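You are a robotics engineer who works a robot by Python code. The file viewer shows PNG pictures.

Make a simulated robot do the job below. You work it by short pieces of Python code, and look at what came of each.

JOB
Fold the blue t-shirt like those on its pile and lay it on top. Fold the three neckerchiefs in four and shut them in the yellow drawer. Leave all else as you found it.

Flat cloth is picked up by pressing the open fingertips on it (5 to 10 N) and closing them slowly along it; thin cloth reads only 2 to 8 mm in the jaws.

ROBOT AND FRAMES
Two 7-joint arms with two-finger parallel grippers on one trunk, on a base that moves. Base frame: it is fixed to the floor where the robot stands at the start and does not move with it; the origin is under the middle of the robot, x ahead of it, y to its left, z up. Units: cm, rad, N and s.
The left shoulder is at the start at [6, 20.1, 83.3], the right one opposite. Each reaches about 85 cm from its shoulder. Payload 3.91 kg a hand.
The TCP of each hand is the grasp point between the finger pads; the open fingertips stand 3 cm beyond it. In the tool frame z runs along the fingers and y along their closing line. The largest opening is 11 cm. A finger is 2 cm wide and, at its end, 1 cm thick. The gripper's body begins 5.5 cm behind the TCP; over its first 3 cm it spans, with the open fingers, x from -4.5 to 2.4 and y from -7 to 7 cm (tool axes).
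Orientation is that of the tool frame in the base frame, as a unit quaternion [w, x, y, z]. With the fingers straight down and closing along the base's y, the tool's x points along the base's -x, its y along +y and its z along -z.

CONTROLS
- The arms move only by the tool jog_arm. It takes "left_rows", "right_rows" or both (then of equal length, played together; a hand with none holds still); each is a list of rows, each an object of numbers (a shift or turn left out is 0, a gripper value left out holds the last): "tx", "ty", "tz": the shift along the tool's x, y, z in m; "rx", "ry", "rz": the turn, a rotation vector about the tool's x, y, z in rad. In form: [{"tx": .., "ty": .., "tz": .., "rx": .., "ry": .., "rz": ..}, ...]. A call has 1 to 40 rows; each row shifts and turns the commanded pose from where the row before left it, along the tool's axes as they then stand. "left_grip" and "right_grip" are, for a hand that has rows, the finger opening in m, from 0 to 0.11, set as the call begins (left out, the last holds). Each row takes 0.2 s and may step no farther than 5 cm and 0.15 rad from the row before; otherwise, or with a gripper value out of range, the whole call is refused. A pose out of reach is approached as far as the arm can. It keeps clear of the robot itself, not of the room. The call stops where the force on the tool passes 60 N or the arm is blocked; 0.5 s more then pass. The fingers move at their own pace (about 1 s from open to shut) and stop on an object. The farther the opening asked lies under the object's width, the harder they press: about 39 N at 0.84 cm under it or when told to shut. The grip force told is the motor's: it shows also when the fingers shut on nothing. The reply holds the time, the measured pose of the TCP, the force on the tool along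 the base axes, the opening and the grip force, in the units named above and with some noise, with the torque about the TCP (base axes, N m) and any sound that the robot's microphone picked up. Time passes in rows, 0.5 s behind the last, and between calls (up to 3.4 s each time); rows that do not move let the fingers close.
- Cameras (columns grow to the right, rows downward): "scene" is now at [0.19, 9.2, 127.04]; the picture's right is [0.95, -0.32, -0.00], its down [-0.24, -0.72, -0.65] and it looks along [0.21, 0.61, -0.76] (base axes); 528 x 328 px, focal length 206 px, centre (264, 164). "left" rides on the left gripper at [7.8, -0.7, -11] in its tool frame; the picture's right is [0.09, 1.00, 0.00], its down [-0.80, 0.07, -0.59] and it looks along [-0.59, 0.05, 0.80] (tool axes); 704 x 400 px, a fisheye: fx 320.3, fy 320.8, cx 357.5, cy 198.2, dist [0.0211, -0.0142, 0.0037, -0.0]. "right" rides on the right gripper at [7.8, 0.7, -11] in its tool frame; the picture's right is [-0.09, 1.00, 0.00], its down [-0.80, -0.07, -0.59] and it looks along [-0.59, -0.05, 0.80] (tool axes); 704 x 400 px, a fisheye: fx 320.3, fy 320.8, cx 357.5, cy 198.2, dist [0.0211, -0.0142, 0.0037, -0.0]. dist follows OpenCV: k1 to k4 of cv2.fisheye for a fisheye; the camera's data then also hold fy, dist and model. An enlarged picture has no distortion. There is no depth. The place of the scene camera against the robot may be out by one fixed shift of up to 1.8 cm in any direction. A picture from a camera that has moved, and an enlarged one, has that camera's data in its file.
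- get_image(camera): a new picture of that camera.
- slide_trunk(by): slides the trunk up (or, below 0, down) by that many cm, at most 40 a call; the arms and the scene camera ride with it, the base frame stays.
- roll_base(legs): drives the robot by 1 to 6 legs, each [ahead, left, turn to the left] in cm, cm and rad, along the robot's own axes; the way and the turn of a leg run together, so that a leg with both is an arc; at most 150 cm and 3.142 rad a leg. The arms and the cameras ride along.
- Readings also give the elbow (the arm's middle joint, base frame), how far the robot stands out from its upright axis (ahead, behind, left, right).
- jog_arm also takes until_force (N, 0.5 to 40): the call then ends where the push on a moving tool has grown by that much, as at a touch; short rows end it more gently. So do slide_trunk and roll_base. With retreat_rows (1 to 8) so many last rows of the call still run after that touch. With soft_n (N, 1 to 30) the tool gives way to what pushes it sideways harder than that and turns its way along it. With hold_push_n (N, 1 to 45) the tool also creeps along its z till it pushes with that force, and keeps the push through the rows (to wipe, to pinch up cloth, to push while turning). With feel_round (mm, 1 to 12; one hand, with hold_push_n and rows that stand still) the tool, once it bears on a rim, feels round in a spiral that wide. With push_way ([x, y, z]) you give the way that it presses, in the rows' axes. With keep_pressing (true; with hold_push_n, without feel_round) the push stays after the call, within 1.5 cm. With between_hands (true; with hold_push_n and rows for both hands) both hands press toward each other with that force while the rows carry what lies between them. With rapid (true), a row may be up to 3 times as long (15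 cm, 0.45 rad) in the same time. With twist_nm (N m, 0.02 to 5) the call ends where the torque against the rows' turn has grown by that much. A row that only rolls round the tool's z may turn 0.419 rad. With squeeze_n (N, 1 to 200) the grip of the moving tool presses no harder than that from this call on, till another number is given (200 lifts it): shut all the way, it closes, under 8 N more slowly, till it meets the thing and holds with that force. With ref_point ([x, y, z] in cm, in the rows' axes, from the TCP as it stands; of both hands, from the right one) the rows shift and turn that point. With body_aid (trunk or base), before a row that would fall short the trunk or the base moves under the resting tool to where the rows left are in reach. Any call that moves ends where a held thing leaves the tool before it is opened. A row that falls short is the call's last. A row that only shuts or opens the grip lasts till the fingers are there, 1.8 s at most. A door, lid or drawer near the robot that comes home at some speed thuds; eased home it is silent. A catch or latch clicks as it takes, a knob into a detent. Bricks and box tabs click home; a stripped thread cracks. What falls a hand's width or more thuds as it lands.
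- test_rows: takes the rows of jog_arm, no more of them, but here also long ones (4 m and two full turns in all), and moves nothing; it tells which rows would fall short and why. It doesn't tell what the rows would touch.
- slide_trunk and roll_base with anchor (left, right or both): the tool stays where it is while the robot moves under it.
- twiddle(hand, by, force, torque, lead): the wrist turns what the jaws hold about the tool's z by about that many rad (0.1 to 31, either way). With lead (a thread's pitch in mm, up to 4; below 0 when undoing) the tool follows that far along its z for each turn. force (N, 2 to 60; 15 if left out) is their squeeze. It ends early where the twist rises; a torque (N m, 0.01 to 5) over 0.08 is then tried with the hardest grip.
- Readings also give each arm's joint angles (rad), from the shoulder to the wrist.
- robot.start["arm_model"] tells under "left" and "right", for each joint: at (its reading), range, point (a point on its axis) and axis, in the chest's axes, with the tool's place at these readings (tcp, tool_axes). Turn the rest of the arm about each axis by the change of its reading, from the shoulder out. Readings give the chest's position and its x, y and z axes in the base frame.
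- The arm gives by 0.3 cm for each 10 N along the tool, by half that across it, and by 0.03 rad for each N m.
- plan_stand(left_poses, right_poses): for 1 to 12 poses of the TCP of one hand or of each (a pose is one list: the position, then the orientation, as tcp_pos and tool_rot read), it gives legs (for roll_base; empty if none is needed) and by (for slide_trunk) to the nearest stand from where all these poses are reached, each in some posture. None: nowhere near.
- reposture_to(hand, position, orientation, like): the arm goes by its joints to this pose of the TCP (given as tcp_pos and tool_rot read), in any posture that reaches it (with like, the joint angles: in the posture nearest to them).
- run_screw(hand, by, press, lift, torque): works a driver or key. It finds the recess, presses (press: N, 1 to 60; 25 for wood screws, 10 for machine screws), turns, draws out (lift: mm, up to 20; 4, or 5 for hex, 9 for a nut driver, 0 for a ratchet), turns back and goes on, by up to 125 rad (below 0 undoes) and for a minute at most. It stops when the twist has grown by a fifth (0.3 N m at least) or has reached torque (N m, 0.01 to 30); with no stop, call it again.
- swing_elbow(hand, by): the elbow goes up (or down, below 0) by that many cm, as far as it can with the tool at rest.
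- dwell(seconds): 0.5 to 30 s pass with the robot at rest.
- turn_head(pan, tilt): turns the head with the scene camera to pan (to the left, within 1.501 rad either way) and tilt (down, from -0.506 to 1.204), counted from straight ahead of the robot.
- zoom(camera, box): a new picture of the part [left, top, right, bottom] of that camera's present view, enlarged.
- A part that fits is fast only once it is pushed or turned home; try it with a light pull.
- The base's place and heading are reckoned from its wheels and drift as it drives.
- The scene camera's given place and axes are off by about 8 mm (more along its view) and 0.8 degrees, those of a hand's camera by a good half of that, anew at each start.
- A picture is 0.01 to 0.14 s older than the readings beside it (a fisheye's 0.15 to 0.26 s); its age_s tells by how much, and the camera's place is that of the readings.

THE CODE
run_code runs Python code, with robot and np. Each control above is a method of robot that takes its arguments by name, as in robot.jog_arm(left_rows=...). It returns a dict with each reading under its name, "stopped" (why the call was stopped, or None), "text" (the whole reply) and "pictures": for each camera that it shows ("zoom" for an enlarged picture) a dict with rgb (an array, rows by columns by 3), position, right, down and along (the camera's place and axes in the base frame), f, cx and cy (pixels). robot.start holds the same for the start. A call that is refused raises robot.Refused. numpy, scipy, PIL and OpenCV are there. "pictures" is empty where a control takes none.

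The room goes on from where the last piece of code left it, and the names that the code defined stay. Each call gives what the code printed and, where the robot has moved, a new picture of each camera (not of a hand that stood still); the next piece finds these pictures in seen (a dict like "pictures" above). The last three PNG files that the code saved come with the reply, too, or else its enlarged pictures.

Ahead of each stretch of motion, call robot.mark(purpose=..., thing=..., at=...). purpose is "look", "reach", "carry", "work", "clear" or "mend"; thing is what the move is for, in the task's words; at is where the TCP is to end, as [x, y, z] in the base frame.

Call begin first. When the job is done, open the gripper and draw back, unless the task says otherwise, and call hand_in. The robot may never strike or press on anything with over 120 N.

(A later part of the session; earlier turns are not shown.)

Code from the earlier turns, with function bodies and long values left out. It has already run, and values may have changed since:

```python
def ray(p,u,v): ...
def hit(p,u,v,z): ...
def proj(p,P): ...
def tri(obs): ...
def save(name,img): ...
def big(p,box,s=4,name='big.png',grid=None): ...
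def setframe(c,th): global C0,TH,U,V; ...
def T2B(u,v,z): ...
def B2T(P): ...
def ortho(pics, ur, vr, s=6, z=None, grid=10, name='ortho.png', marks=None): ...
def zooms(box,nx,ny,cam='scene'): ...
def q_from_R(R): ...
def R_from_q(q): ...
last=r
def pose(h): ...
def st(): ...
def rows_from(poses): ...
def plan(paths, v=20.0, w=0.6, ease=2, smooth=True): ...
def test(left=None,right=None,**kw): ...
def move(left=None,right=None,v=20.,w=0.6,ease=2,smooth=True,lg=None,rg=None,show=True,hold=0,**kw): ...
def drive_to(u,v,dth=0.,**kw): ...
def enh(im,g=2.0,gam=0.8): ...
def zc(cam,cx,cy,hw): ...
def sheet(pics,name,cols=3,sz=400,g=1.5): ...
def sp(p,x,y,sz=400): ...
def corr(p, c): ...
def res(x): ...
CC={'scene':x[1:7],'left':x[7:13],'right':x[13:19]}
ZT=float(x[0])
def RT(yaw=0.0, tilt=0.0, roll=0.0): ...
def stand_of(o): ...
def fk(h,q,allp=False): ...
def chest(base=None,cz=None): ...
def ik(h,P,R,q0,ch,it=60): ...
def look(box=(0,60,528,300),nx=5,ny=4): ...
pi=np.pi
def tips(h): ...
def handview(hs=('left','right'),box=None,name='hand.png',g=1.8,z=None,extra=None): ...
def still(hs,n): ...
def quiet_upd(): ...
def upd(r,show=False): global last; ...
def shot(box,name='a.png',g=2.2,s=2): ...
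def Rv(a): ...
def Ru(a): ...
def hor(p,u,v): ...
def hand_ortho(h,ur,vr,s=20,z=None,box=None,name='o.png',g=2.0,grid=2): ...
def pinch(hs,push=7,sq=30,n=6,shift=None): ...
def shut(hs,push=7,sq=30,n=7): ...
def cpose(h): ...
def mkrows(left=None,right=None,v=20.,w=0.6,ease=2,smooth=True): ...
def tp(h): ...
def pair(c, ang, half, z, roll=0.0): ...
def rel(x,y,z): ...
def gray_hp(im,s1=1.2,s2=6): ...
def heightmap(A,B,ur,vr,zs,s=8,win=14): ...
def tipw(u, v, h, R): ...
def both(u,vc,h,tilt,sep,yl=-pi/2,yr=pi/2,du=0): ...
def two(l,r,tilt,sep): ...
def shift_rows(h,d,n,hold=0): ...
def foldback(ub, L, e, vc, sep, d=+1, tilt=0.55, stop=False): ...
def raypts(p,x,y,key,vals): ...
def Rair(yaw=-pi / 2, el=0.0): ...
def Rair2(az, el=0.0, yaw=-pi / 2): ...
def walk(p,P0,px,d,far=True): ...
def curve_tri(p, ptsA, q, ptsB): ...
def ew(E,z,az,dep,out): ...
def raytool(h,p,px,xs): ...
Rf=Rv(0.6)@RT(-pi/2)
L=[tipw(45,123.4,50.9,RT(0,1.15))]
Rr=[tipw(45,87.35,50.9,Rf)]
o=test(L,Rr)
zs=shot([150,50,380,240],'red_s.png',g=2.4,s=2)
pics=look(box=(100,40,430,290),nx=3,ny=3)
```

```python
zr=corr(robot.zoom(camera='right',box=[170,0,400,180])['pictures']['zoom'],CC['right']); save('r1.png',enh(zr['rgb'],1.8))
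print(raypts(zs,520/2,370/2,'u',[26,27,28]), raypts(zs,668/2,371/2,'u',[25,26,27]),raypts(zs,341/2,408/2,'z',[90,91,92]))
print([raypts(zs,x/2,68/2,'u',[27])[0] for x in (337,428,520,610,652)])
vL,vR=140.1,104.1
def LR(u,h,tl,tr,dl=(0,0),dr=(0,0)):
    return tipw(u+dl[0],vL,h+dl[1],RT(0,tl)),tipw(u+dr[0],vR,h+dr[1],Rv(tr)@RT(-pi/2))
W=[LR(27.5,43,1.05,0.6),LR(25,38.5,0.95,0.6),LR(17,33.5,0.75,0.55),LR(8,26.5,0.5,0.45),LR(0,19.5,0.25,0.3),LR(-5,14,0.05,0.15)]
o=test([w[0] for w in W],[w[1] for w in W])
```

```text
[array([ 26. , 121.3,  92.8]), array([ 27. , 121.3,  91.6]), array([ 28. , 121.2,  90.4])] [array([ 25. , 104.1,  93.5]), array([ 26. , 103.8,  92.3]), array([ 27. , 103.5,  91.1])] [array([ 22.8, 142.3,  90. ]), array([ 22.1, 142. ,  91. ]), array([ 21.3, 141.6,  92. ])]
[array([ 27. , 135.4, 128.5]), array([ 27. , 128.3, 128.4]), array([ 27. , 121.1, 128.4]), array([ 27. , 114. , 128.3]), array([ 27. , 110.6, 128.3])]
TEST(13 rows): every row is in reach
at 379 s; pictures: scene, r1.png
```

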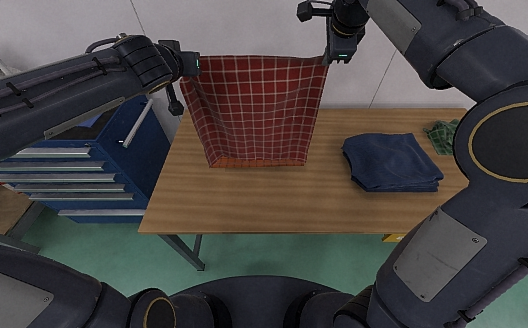

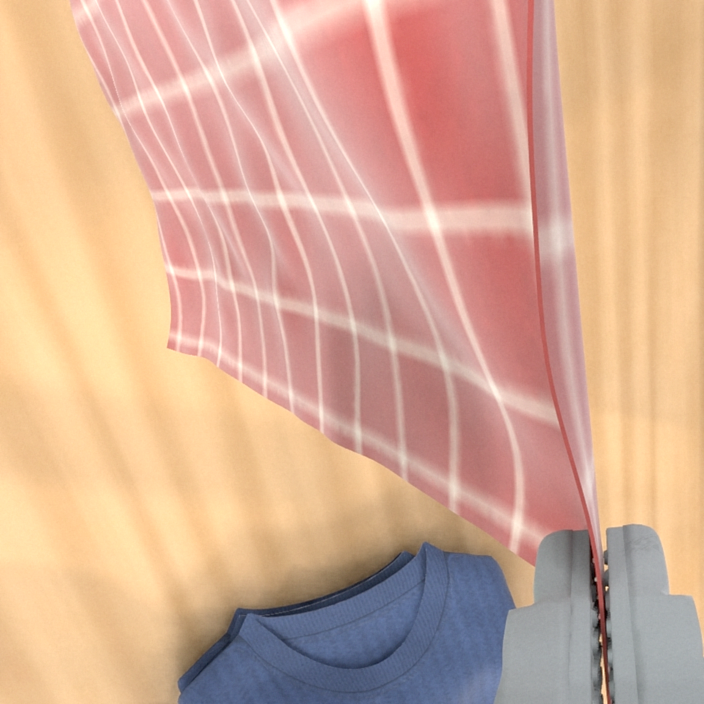

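```python
robot.mark(purpose='work',thing='red neckerchief',at=W[-1][1][0].tolist())
move([w[0] for w in W],[w[1] for w in W],v=14,w=0.5,hold=1)
pics=look(box=(120,120,400,300),nx=3,ny=3)
ortho(pics,(-8,40),(92,156),s=14,name='all.png',grid=5)
```

```text
> stops so far: 1
t=383.7 base(u,v)=[-35.3 122.4] head=-0.001 chest z=113.3
  left uvz [ -5.1 140.1  97. ] z-ax [ 0.05  0.   -1.  ] y-ax [-0.  1.  0.] w 0.2 gf 39.3 F [0.0, 0.0, 0.1] q [0.426, 0.41, 0.668, 2.414, -1.038, 0.719, 1.112]
  right uvz [ -5.4 104.1  97.1] z-ax [ 0.15 -0.   -0.99] y-ax [ 0.99 -0.    0.15] w 0.17 gf 38.4 F [0.0, 0.2, 0.2] q [-0.527, 0.314, -0.415, 2.491, -0.778, 0.344, 2.412]
at 384 s; pictures: scene, right, left, all.png
```

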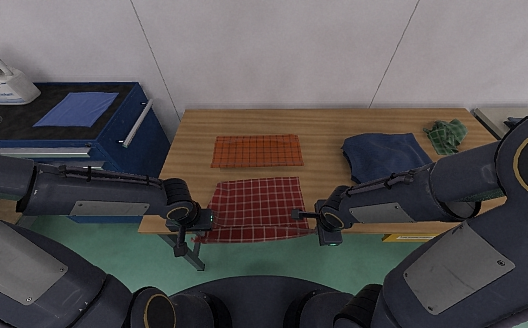

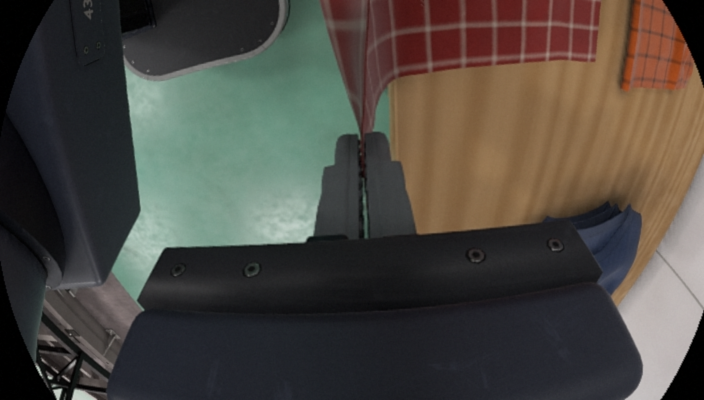

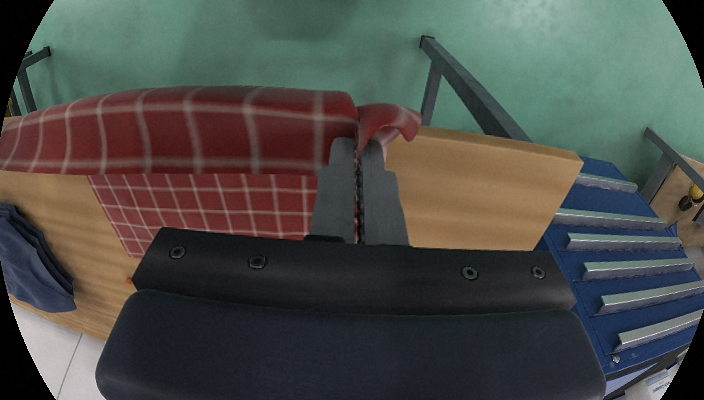

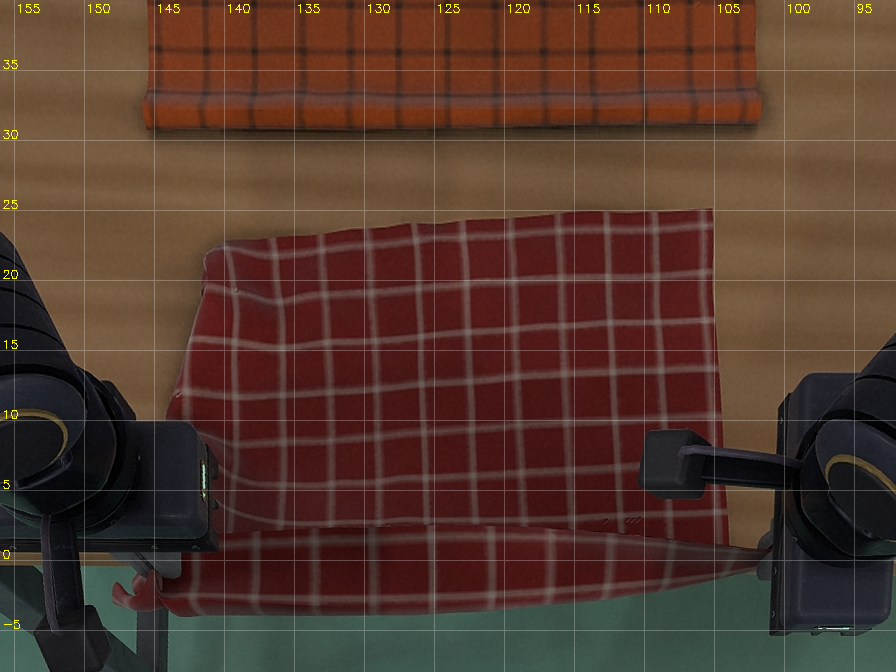

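```python
def LR(u,h,tl,tr,dv=0,dl=(0,0),dr=(0,0)):
    return tipw(u+dl[0],vL+dv,h+dl[1],RT(0,tl)),tipw(u+dr[0],vR+dv,h+dr[1],Rv(tr)@RT(-pi/2))
W=[LR(4,21,0.35,0.35,0,dl=(1,0)),LR(12,27.5,0.6,0.5,-1,dl=(1,0)),LR(18,31.5,0.75,0.55,-4,dl=(1,0)),LR(18,31.5,0.75,0.55,-9,dl=(1,0))]
robot.mark(purpose='mend',thing='red neckerchief',at=W[-1][1][0].tolist())
o=test([w[0] for w in W],[w[1] for w in W])
move([w[0] for w in W],[w[1] for w in W],v=12,w=0.5,hold=1)
zs=shot([170,90,350,215],'red_s.png',g=2.4,s=2)
```

```text
TEST(9 rows): every row is in reach
  > stops so far: 1
t=388.5 base(u,v)=[-35.3 122.4] head=-0.001 chest z=113.4
  left uvz [ 17.  131.2 113.8] z-ax [ 0.68 -0.   -0.73] y-ax [ 0.  1. -0.] w 0.2 gf 39.3 F [-1.3, -1.6, -1.2] q [0.082, 0.456, 0.686, 1.923, -1.457, 0.84, 1.403]
  right uvz [ 16.4  95.2 114.1] z-ax [ 0.52  0.   -0.85] y-ax [ 0.85 -0.    0.52] w 0.17 gf 38.8 F [0.0, 0.4, 0.3] q [-0.258, 0.204, -0.312, 1.822, -0.394, 0.581, 1.709]
at 389 s; pictures: scene, right, left, red_s.png
```

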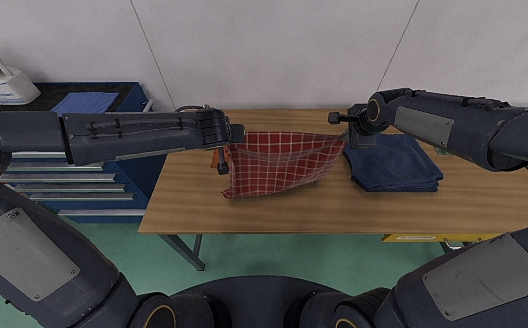

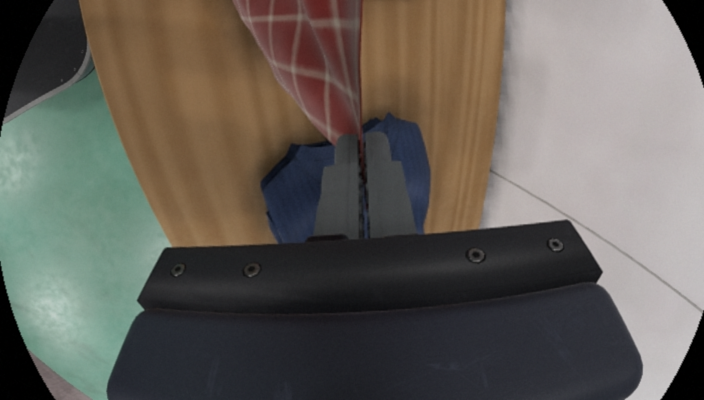

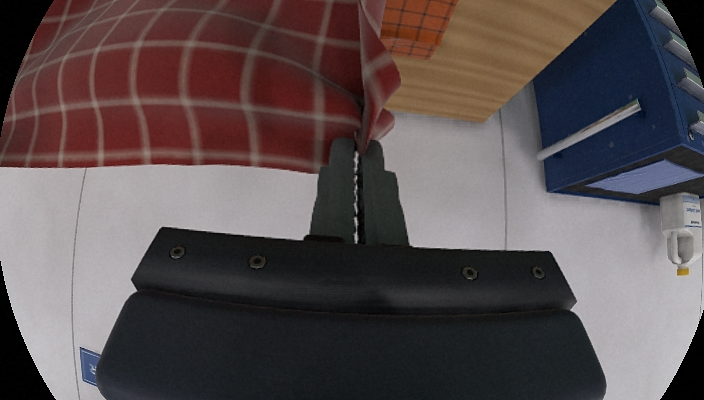

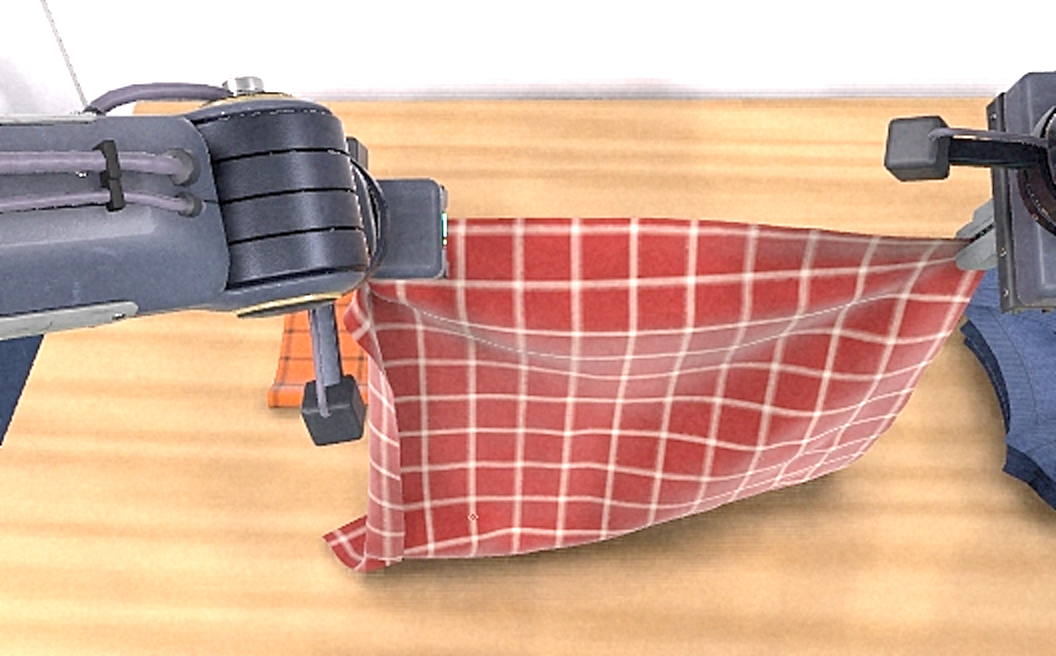

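```python
zs=shot([205,135,265,205],'red_s.png',g=2.4,s=2)
zl=corr(robot.zoom(camera='left',box=[280,0,460,170])['pictures']['zoom'],CC['left']); save('l1.png',enh(zl['rgb'],2.0))
```

```text
at 389 s; pictures: red_s.png, l1.png
```

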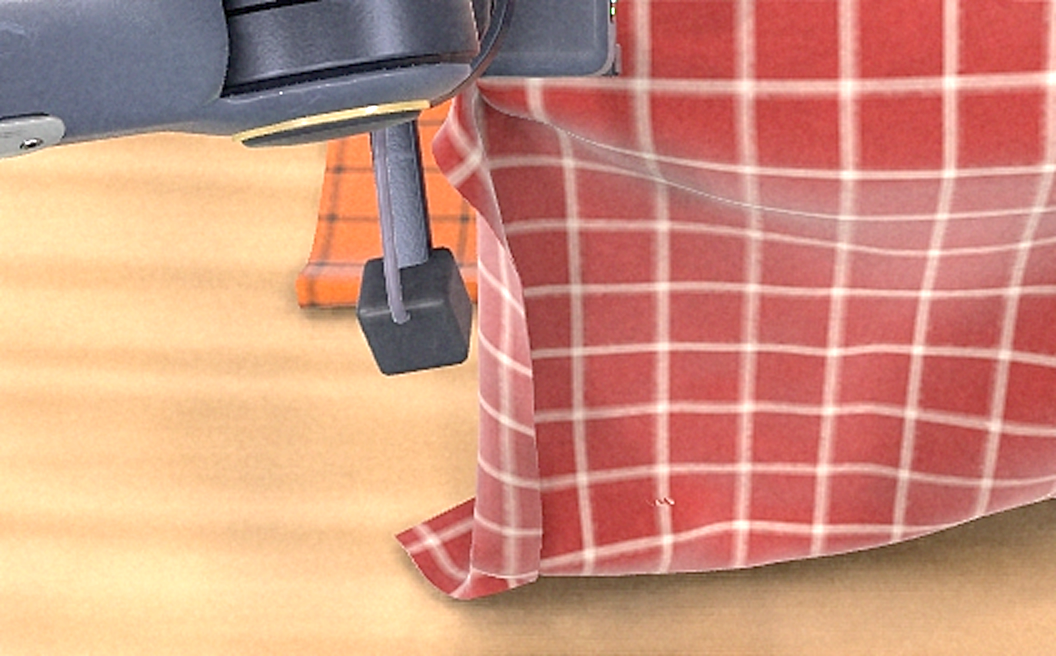

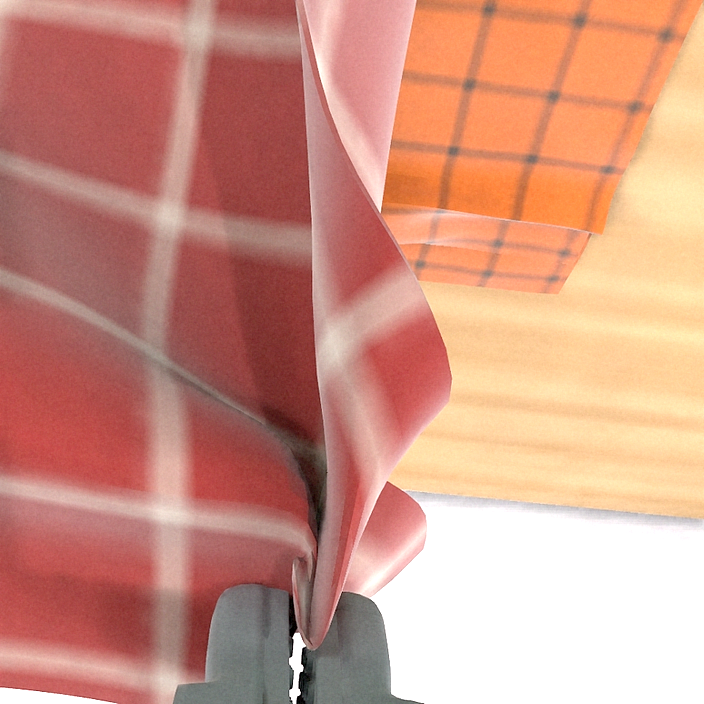

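```python
for px in [(396,535),(455,600),(538,580),(475,497),(700,572),(1000,515)]: print(px,B2T(hit(zs,px[0]/2,px[1]/2,80.3)).round(1))
zr=corr(robot.zoom(camera='right',box=[170,0,400,180])['pictures']['zoom'],CC['right']); save('r1.png',enh(zr['rgb'],1.8))
zs2=shot([260,125,350,200],'red_s.png',g=2.4,s=2)
```

```text
(396, 535) [ 17.4 139.1  80.3]
(455, 600) [ 14.1 136.1  80.3]
(538, 580) [ 15.  132.5  80.3]
(475, 497) [ 19.4 135.7  80.3]
(700, 572) [ 15.3 125.3  80.3]
(1000, 515) [ 18.1 111.6  80.3]
at 389 s; pictures: r1.png, red_s.png
```

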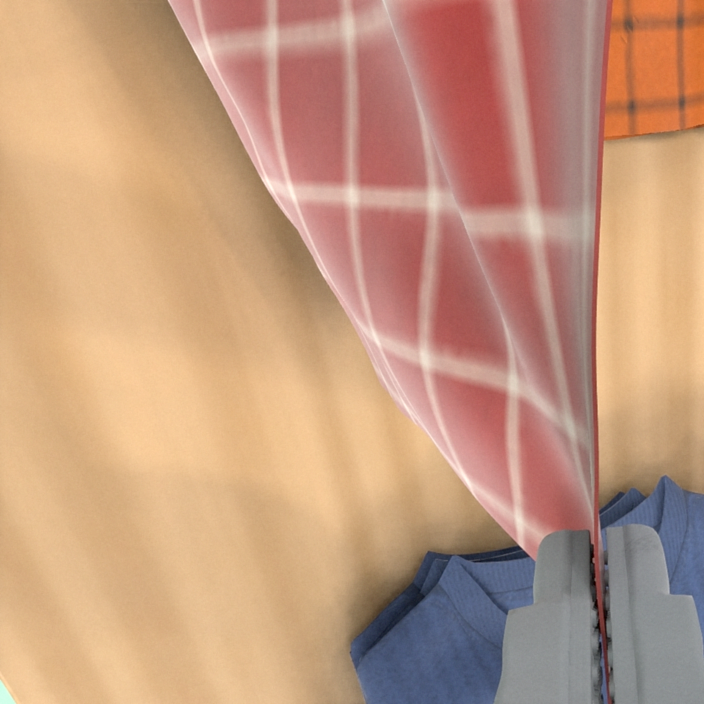

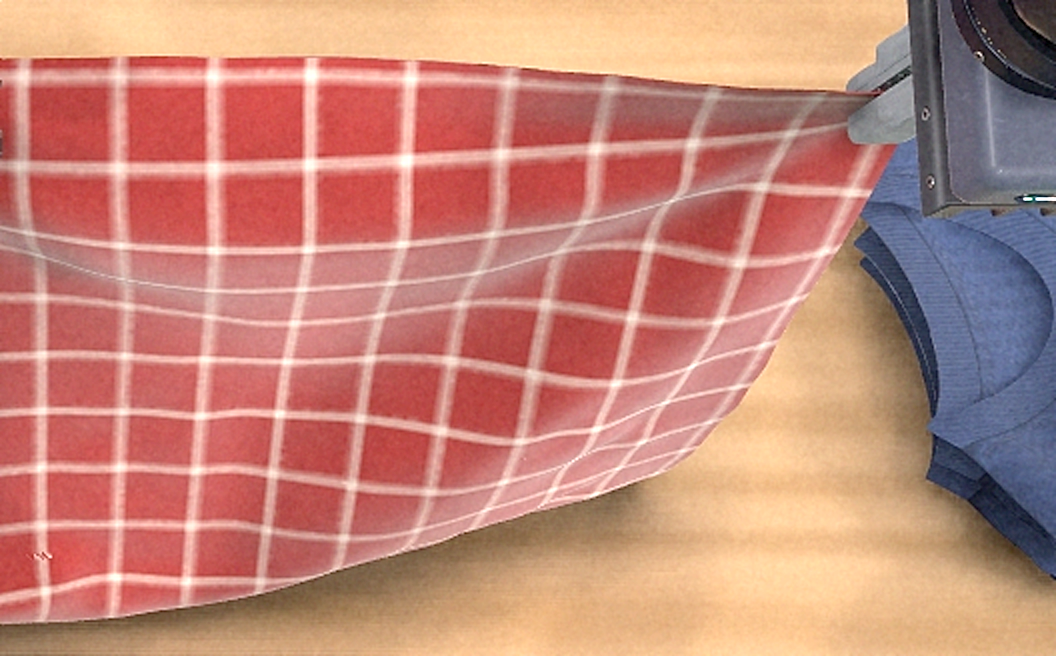

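```python
def LR(u,h,tl,tr,dv=0,dl=(0,0),dr=(0,0),yl=-0.75,ds=0):
    return tipw(u+dl[0],vL+dv+ds,h+dl[1],Rv(tl)@RT(yl)),tipw(u+dr[0],vR+dv,h+dr[1],Rv(tr)@RT(-pi/2))
W=[LR(22,38,0.75,0.55,-4,yl=-0.35,ds=-0.1),LR(27.5,44,0.8,0.6,2,ds=-0.2)]
o=test([w[0] for w in W],[w[1] for w in W])
move([w[0] for w in W],[w[1] for w in W],v=12,w=0.5,hold=6)
zs=shot([150,60,380,240],'red_s.png',g=2.4,s=2)
```

```text
TEST(7 rows): every row is in reach
  > stops so far: 1
t=391.9 base(u,v)=[-35.3 122.4] head=-0.001 chest z=113.3
  left uvz [ 25.4 141.9 126.3] z-ax [ 0.72 -0.   -0.7 ] y-ax [0.48 0.73 0.49] w 0.2 gf 38.4 F [0.2, -5.0, -1.3] q [0.363, 0.407, 0.85, 1.484, -1.096, 0.899, -0.045]
  right uvz [ 25.8 106.4 126.6] z-ax [ 0.57  0.01 -0.83] y-ax [0.83 0.   0.57] w 0.17 gf 38.9 F [-1.5, 3.8, 0.1] q [-0.469, 0.445, -0.236, 1.246, -0.408, 0.972, 1.883]
at 393 s; pictures: scene, right, left, red_s.png
```

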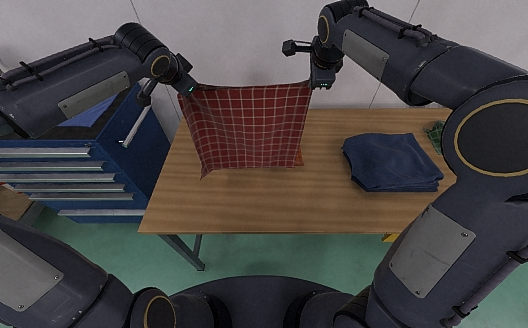

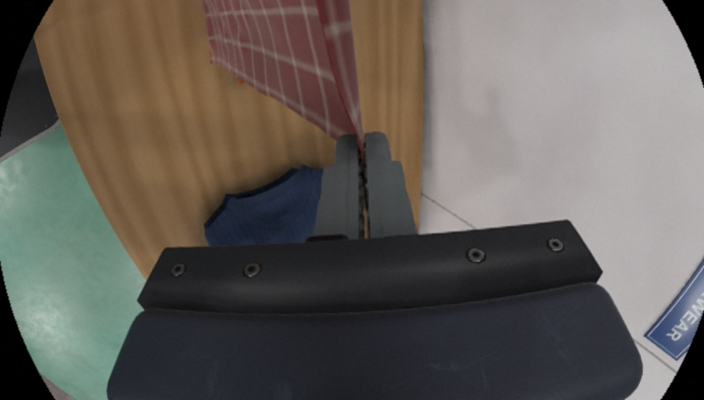

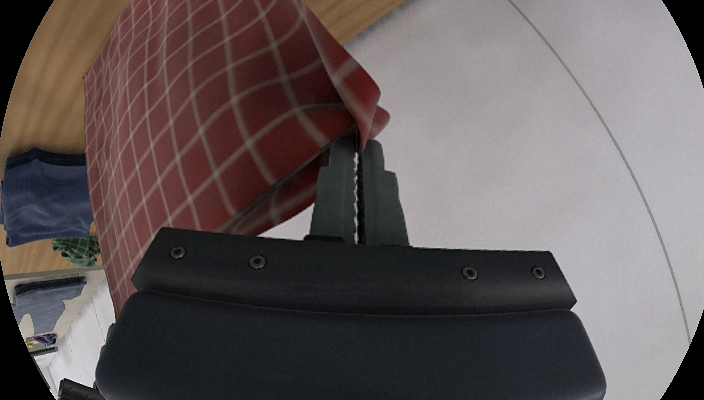

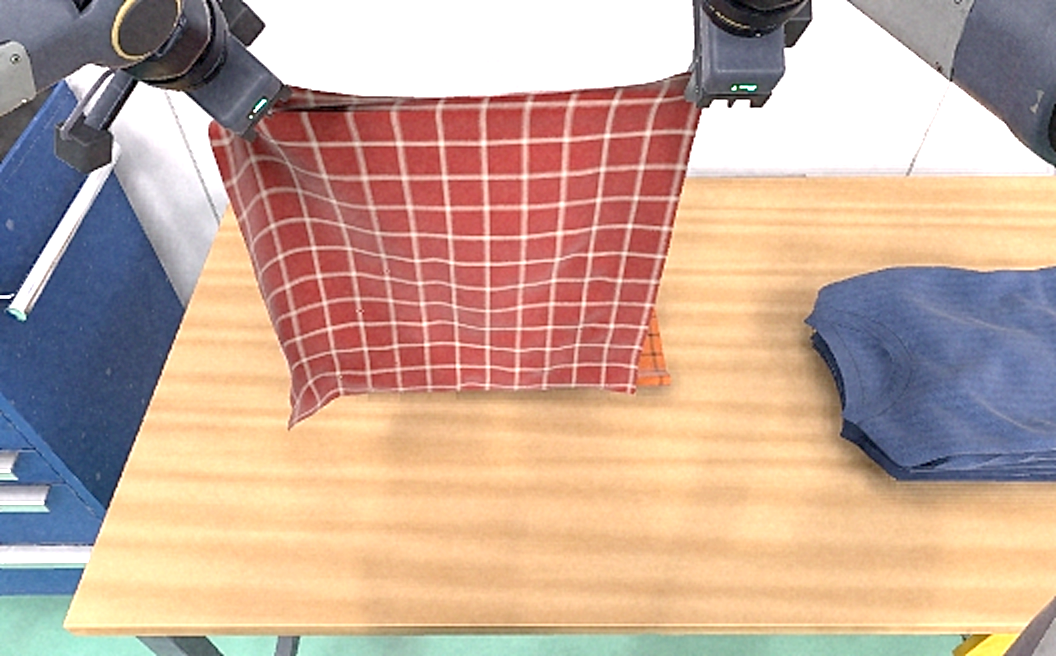

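```python
W=[LR(29,41,0.8,0.6,2.5,ds=-0.6),LR(27.8,38.4,0.8,0.6,1.2,ds=-0.6),LR(25,37.7,0.8,0.6,-2.3,ds=-0.6),LR(20.5,35.3,0.75,0.58,-4.3,ds=-0.6)]
robot.mark(purpose='work',thing='red neckerchief',at=W[-1][1][0].tolist())
move([w[0] for w in W],[w[1] for w in W],v=9,w=0.5,hold=1)
zs=shot([170,100,350,215],'red_s.png',g=2.4,s=2)
zl=corr(robot.zoom(camera='left',box=[130,0,400,200])['pictures']['zoom'],CC['left']); save('l1.png',enh(zl['rgb'],2.0))
```

```text
> stops so far: 1
t=396.4 base(u,v)=[-35.3 122.4] head=-0.001 chest z=113.3
  left uvz [ 18.5 135.2 117.5] z-ax [ 0.68  0.   -0.73] y-ax [0.49 0.74 0.46] w 0.2 gf 38.7 F [-0.2, -4.7, -1.5] q [0.236, 0.375, 0.771, 1.852, -1.306, 0.82, 0.415]
  right uvz [ 18.8  99.8 117.9] z-ax [ 0.55 -0.   -0.84] y-ax [ 0.84 -0.    0.55] w 0.17 gf 38.6 F [-1.4, 3.7, 0.3] q [-0.394, 0.243, -0.305, 1.717, -0.468, 0.674, 1.876]
at 397 s; pictures: scene, right, left, red_s.png, l1.png
```

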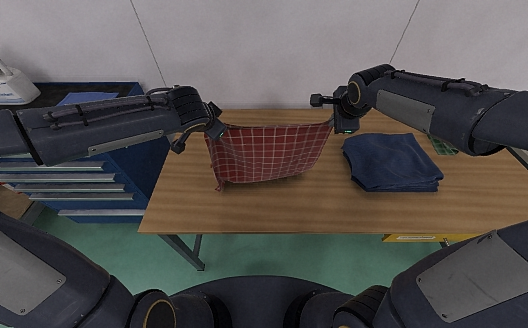

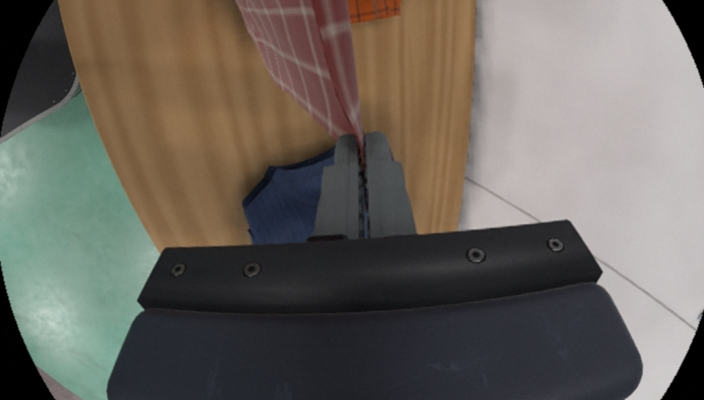

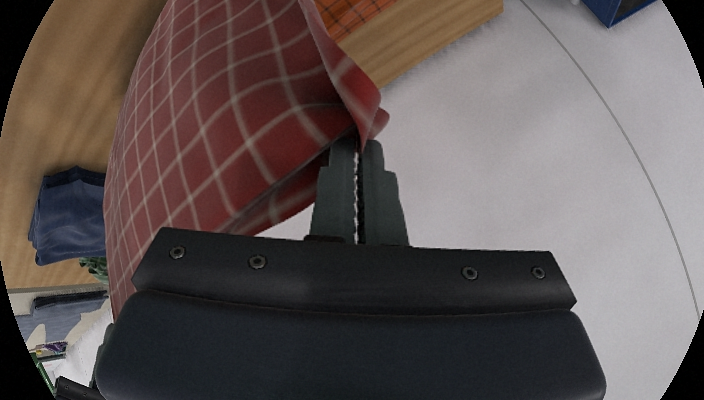

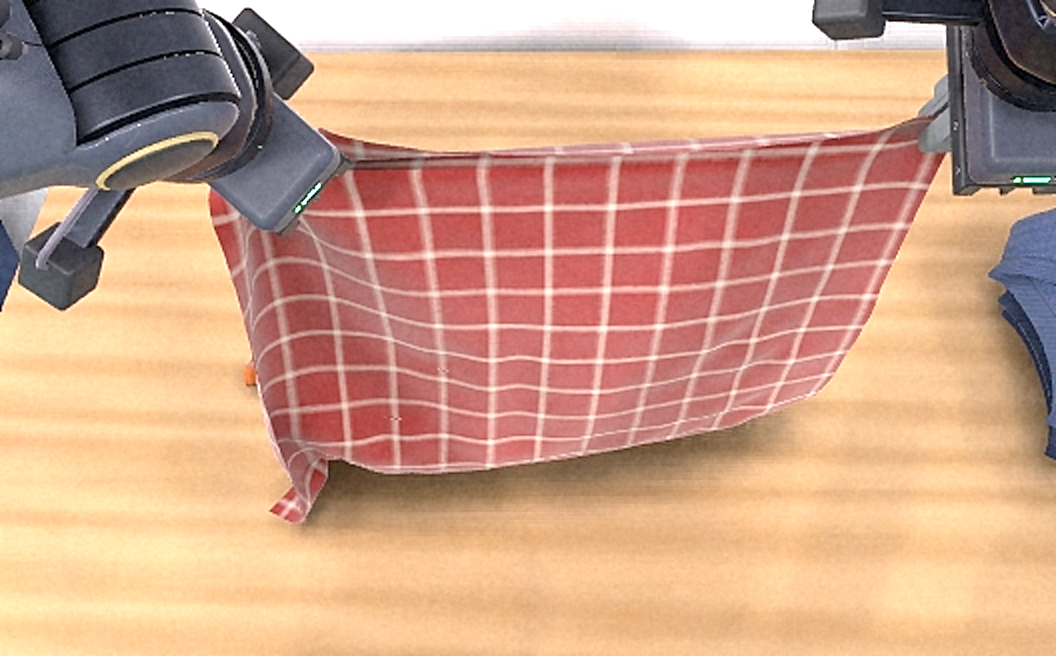

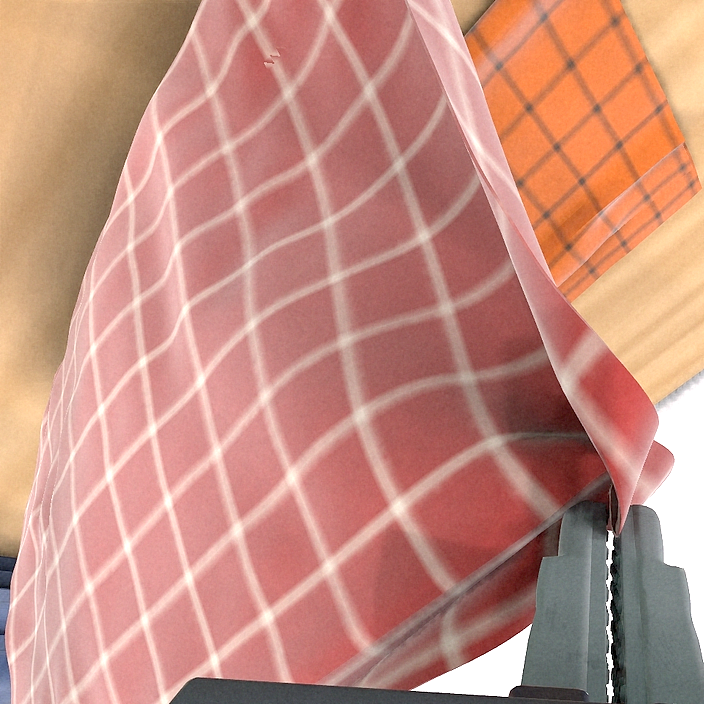

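```python
W=[LR(14,31,0.7,0.55,-5.8,ds=-0.9,yl=-0.7),LR(6.5,25,0.5,0.45,-7,ds=-0.9,yl=-0.6,dl=(0.5,0)),LR(0.5,19.5,0.3,0.3,-7.5,ds=-0.8,yl=-0.45,dl=(1,0)),LR(-5,14,0.1,0.15,-7.5,ds=-0.7,yl=-0.3,dl=(1.5,0))]
o=test([w[0] for w in W],[w[1] for w in W])
move([w[0] for w in W],[w[1] for w in W],v=12,w=0.5,hold=1)
pics=look(box=(120,120,400,300),nx=3,ny=3)
ortho(pics,(-8,40),(88,152),s=14,name='all.png',grid=5)
```

```text
TEST(9 rows): every row is in reach
  > stops so far: 1
t=400.6 base(u,v)=[-35.3 122.4] head=-0.001 chest z=113.4
  left uvz [ -3.8 132.1  97. ] z-ax [ 0.1   0.   -0.99] y-ax [0.3  0.95 0.03] w 0.2 gf 38.8 F [-0.1, -0.8, -0.3] q [0.134, 0.6, 0.688, 2.335, -1.159, 0.812, 1.192]
  right uvz [-5.5 96.4 97.1] z-ax [ 0.15 -0.01 -0.99] y-ax [ 0.99 -0.    0.15] w 0.17 gf 39.3 F [-0.1, 0.9, 0.2] q [-0.253, 0.204, -0.487, 2.466, -0.693, 0.339, 1.967]
at 401 s; pictures: scene, right, left, all.png
```

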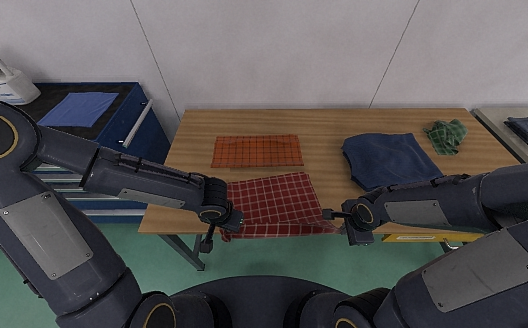

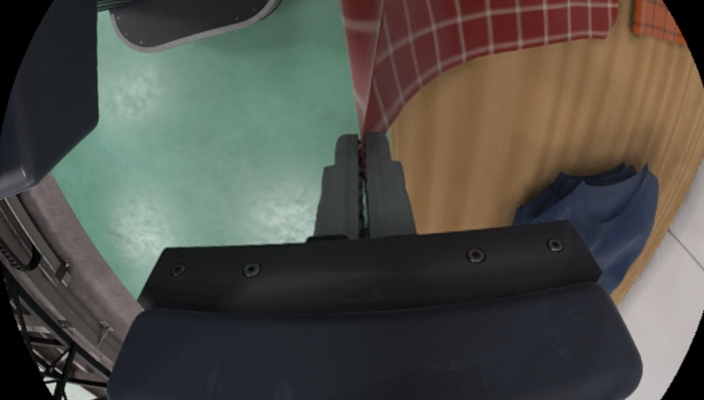

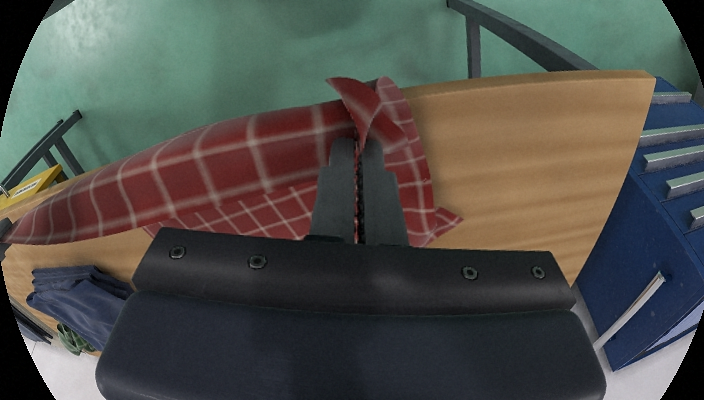

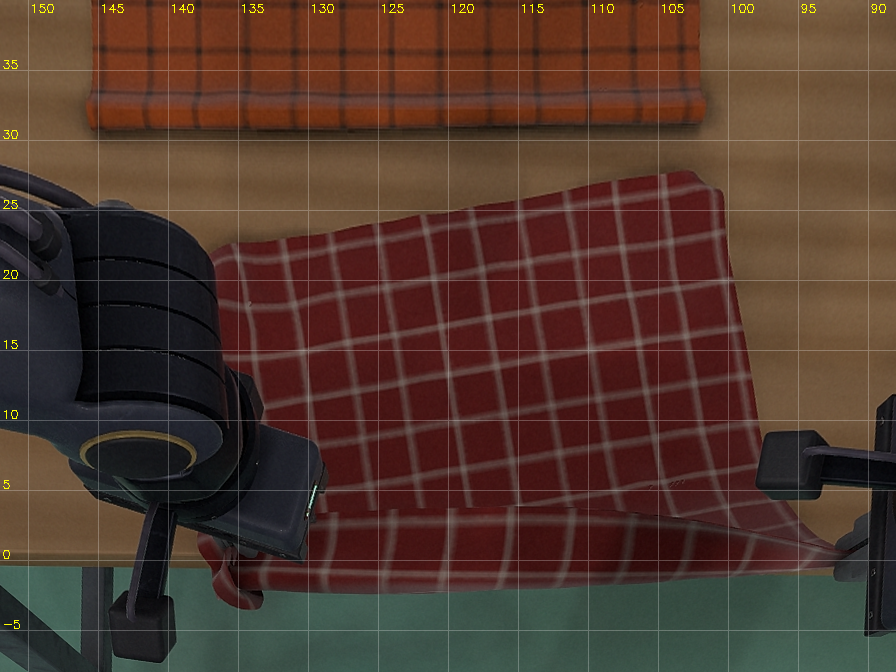

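```python
zl=corr(robot.zoom(camera='left',box=[310,60,490,250])['pictures']['zoom'],CC['left']); save('l1.png',enh(zl['rgb'],2.0))
zr=corr(robot.zoom(camera='right',box=[540,0,660,90])['pictures']['zoom'],CC['right']); save('r1.png',enh(zr['rgb'],2.0))
im=hand_ortho('left',(-2,30),(125,150),s=25,z=ZT+0.3,g=2.0,grid=2); save('red_o.png',im)
```

```text
at 401 s; pictures: l1.png, r1.png, red_o.png
```

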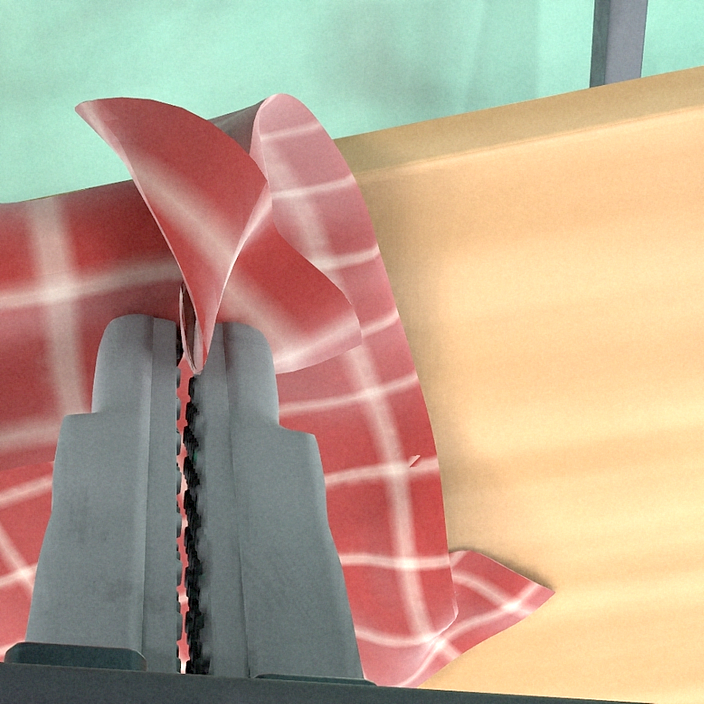

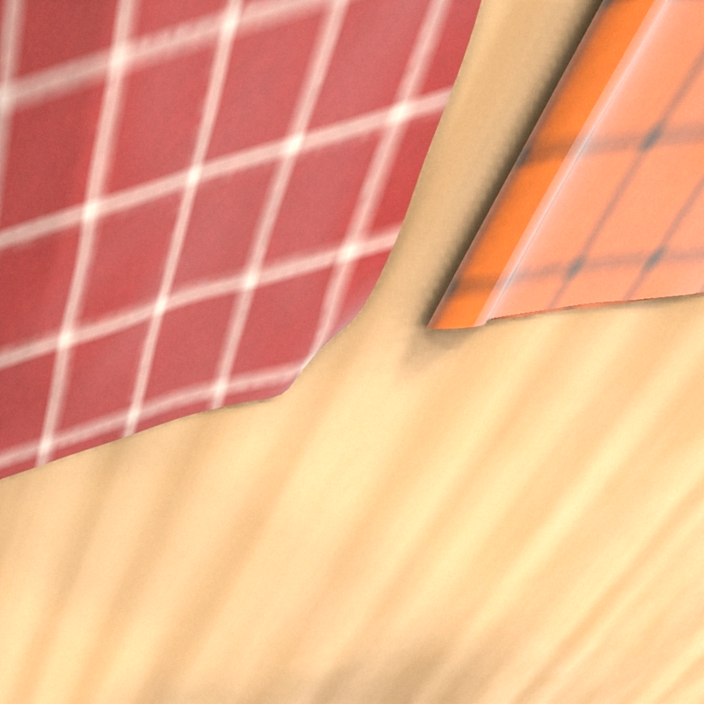

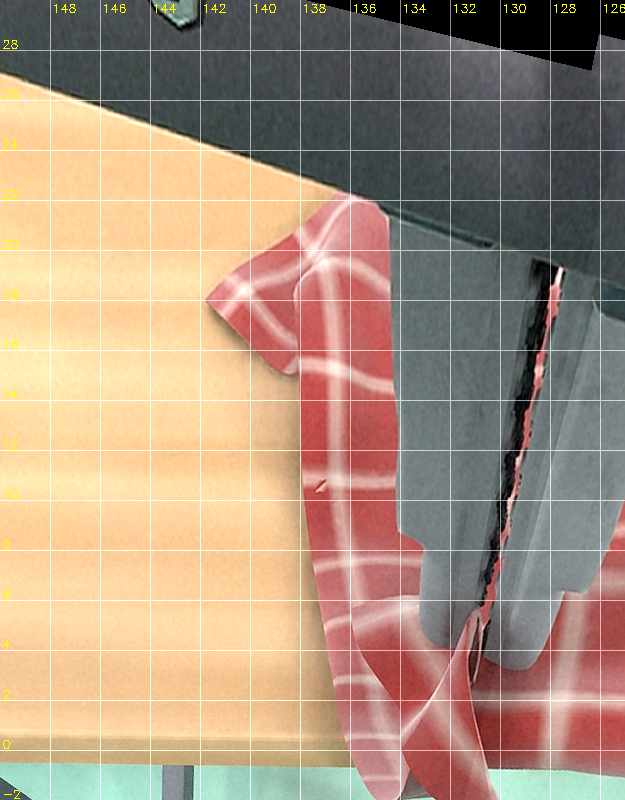

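```python
W=[LR(4,22,0.3,0.35,-7,ds=-1.2,yl=-0.6,dl=(1,0)),LR(16,32,0.5,0.5,-5,ds=-1.7,yl=-1.15),LR(27.5,44,0.6,0.6,-2,ds=-2.2,yl=-1.75)]
robot.mark(purpose='mend',thing='red neckerchief',at=W[-1][1][0].tolist())
o=test([w[0] for w in W],[w[1] for w in W])
move([w[0] for w in W],[w[1] for w in W],v=16,w=0.6,hold=7)
zs=shot([150,60,380,240],'red_s.png',g=2.4,s=2)
```

```text
TEST(13 rows): every row is in reach
  > stops so far: 1
t=405.3 base(u,v)=[-35.3 122.4] head=-0.001 chest z=113.4
  left uvz [ 25.9 135.8 126.5] z-ax [ 0.56 -0.   -0.83] y-ax [ 0.81 -0.18  0.55] w 0.2 gf 39.0 F [0.0, -3.2, -1.3] q [0.19, 0.628, 0.981, 1.236, -1.164, 1.295, -1.035]
  right uvz [ 25.8 102.1 126.6] z-ax [ 0.57  0.   -0.82] y-ax [ 0.82 -0.    0.57] w 0.17 gf 39.0 F [-1.0, 2.6, -0.2] q [-0.394, 0.403, -0.244, 1.262, -0.368, 0.953, 1.785]
at 406 s; pictures: scene, right, left, red_s.png
```

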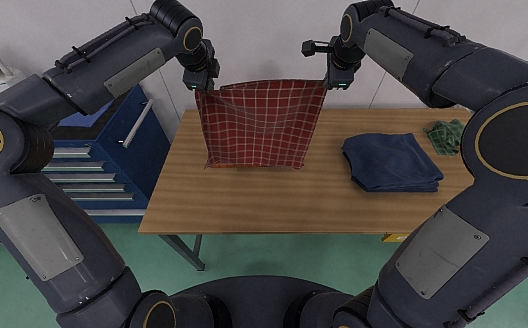

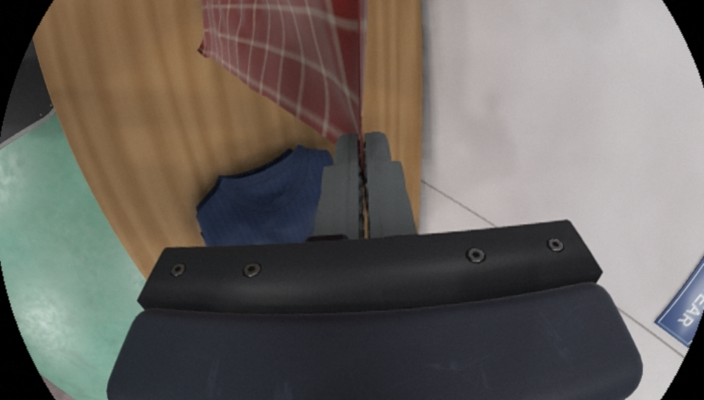

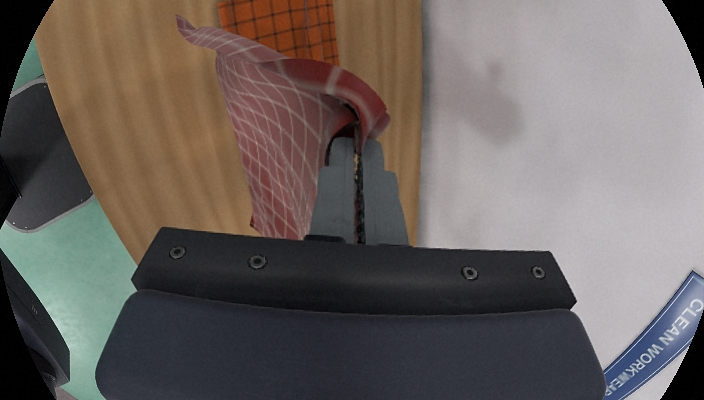

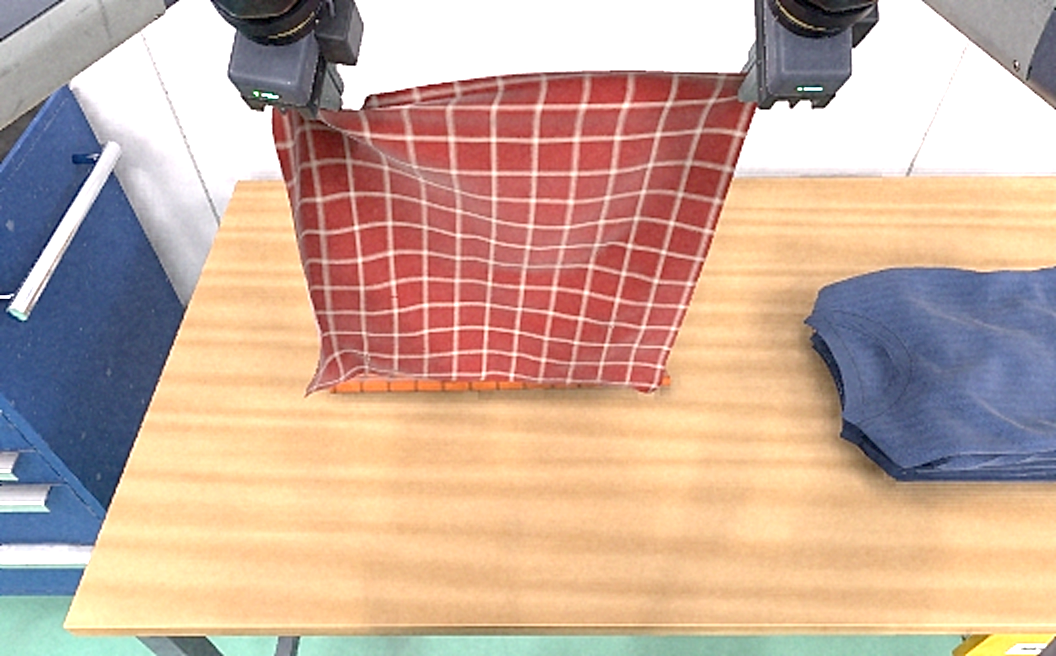

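```python
W=[LR(14,43,0.45,0.45,-1.5,ds=-1.9,yl=-1.4),LR(0,41,0.3,0.3,-1,ds=-1.5,yl=-1.0),LR(-3,32,0.25,0.25,-1,ds=-1.1,yl=-0.65),LR(-1,22,0.2,0.15,-1,ds=-0.8,yl=-0.35),LR(9,18,0.2,0.05,-1,ds=-0.6,yl=-0.1),LR(19,11,0.15,-0.1,-1,ds=-0.5,yl=0),LR(26,3,0.1,-0.15,-1,ds=-0.5,yl=0,dl=(1,0))]
robot.mark(purpose='work',thing='red neckerchief',at=W[-1][1][0].tolist())
o=test([w[0] for w in W],[w[1] for w in W])
if 'every row' in o['text']:
    move([w[0] for w in W],[w[1] for w in W],v=16,w=0.6,hold=2)
    pics=look(box=(120,110,400,300),nx=3,ny=3)
    ortho(pics,(-12,40),(90,154),s=14,name='all.png',grid=5)
```

```text
TEST(22 rows): every row is in reach
  > stops so far: 1
t=414.0 base(u,v)=[-35.3 122.4] head=-0.001 chest z=113.3
  left uvz [ 26.8 138.7  86.2] z-ax [ 0.11  0.   -0.99] y-ax [0. 1. 0.] w 0.2 gf 39.3 F [-0.3, -0.1, -0.1] q [0.325, 1.26, 0.682, 1.189, -1.241, 1.065, 0.677]
  right uvz [ 26.4 103.   86. ] z-ax [-0.15 -0.01 -0.99] y-ax [ 0.99 -0.   -0.15] w 0.17 gf 38.8 F [-0.1, -0.2, 0.4] q [-0.051, 1.265, -0.185, 0.892, -0.197, 1.143, 1.674]
at 415 s; pictures: scene, right, left, all.png
```

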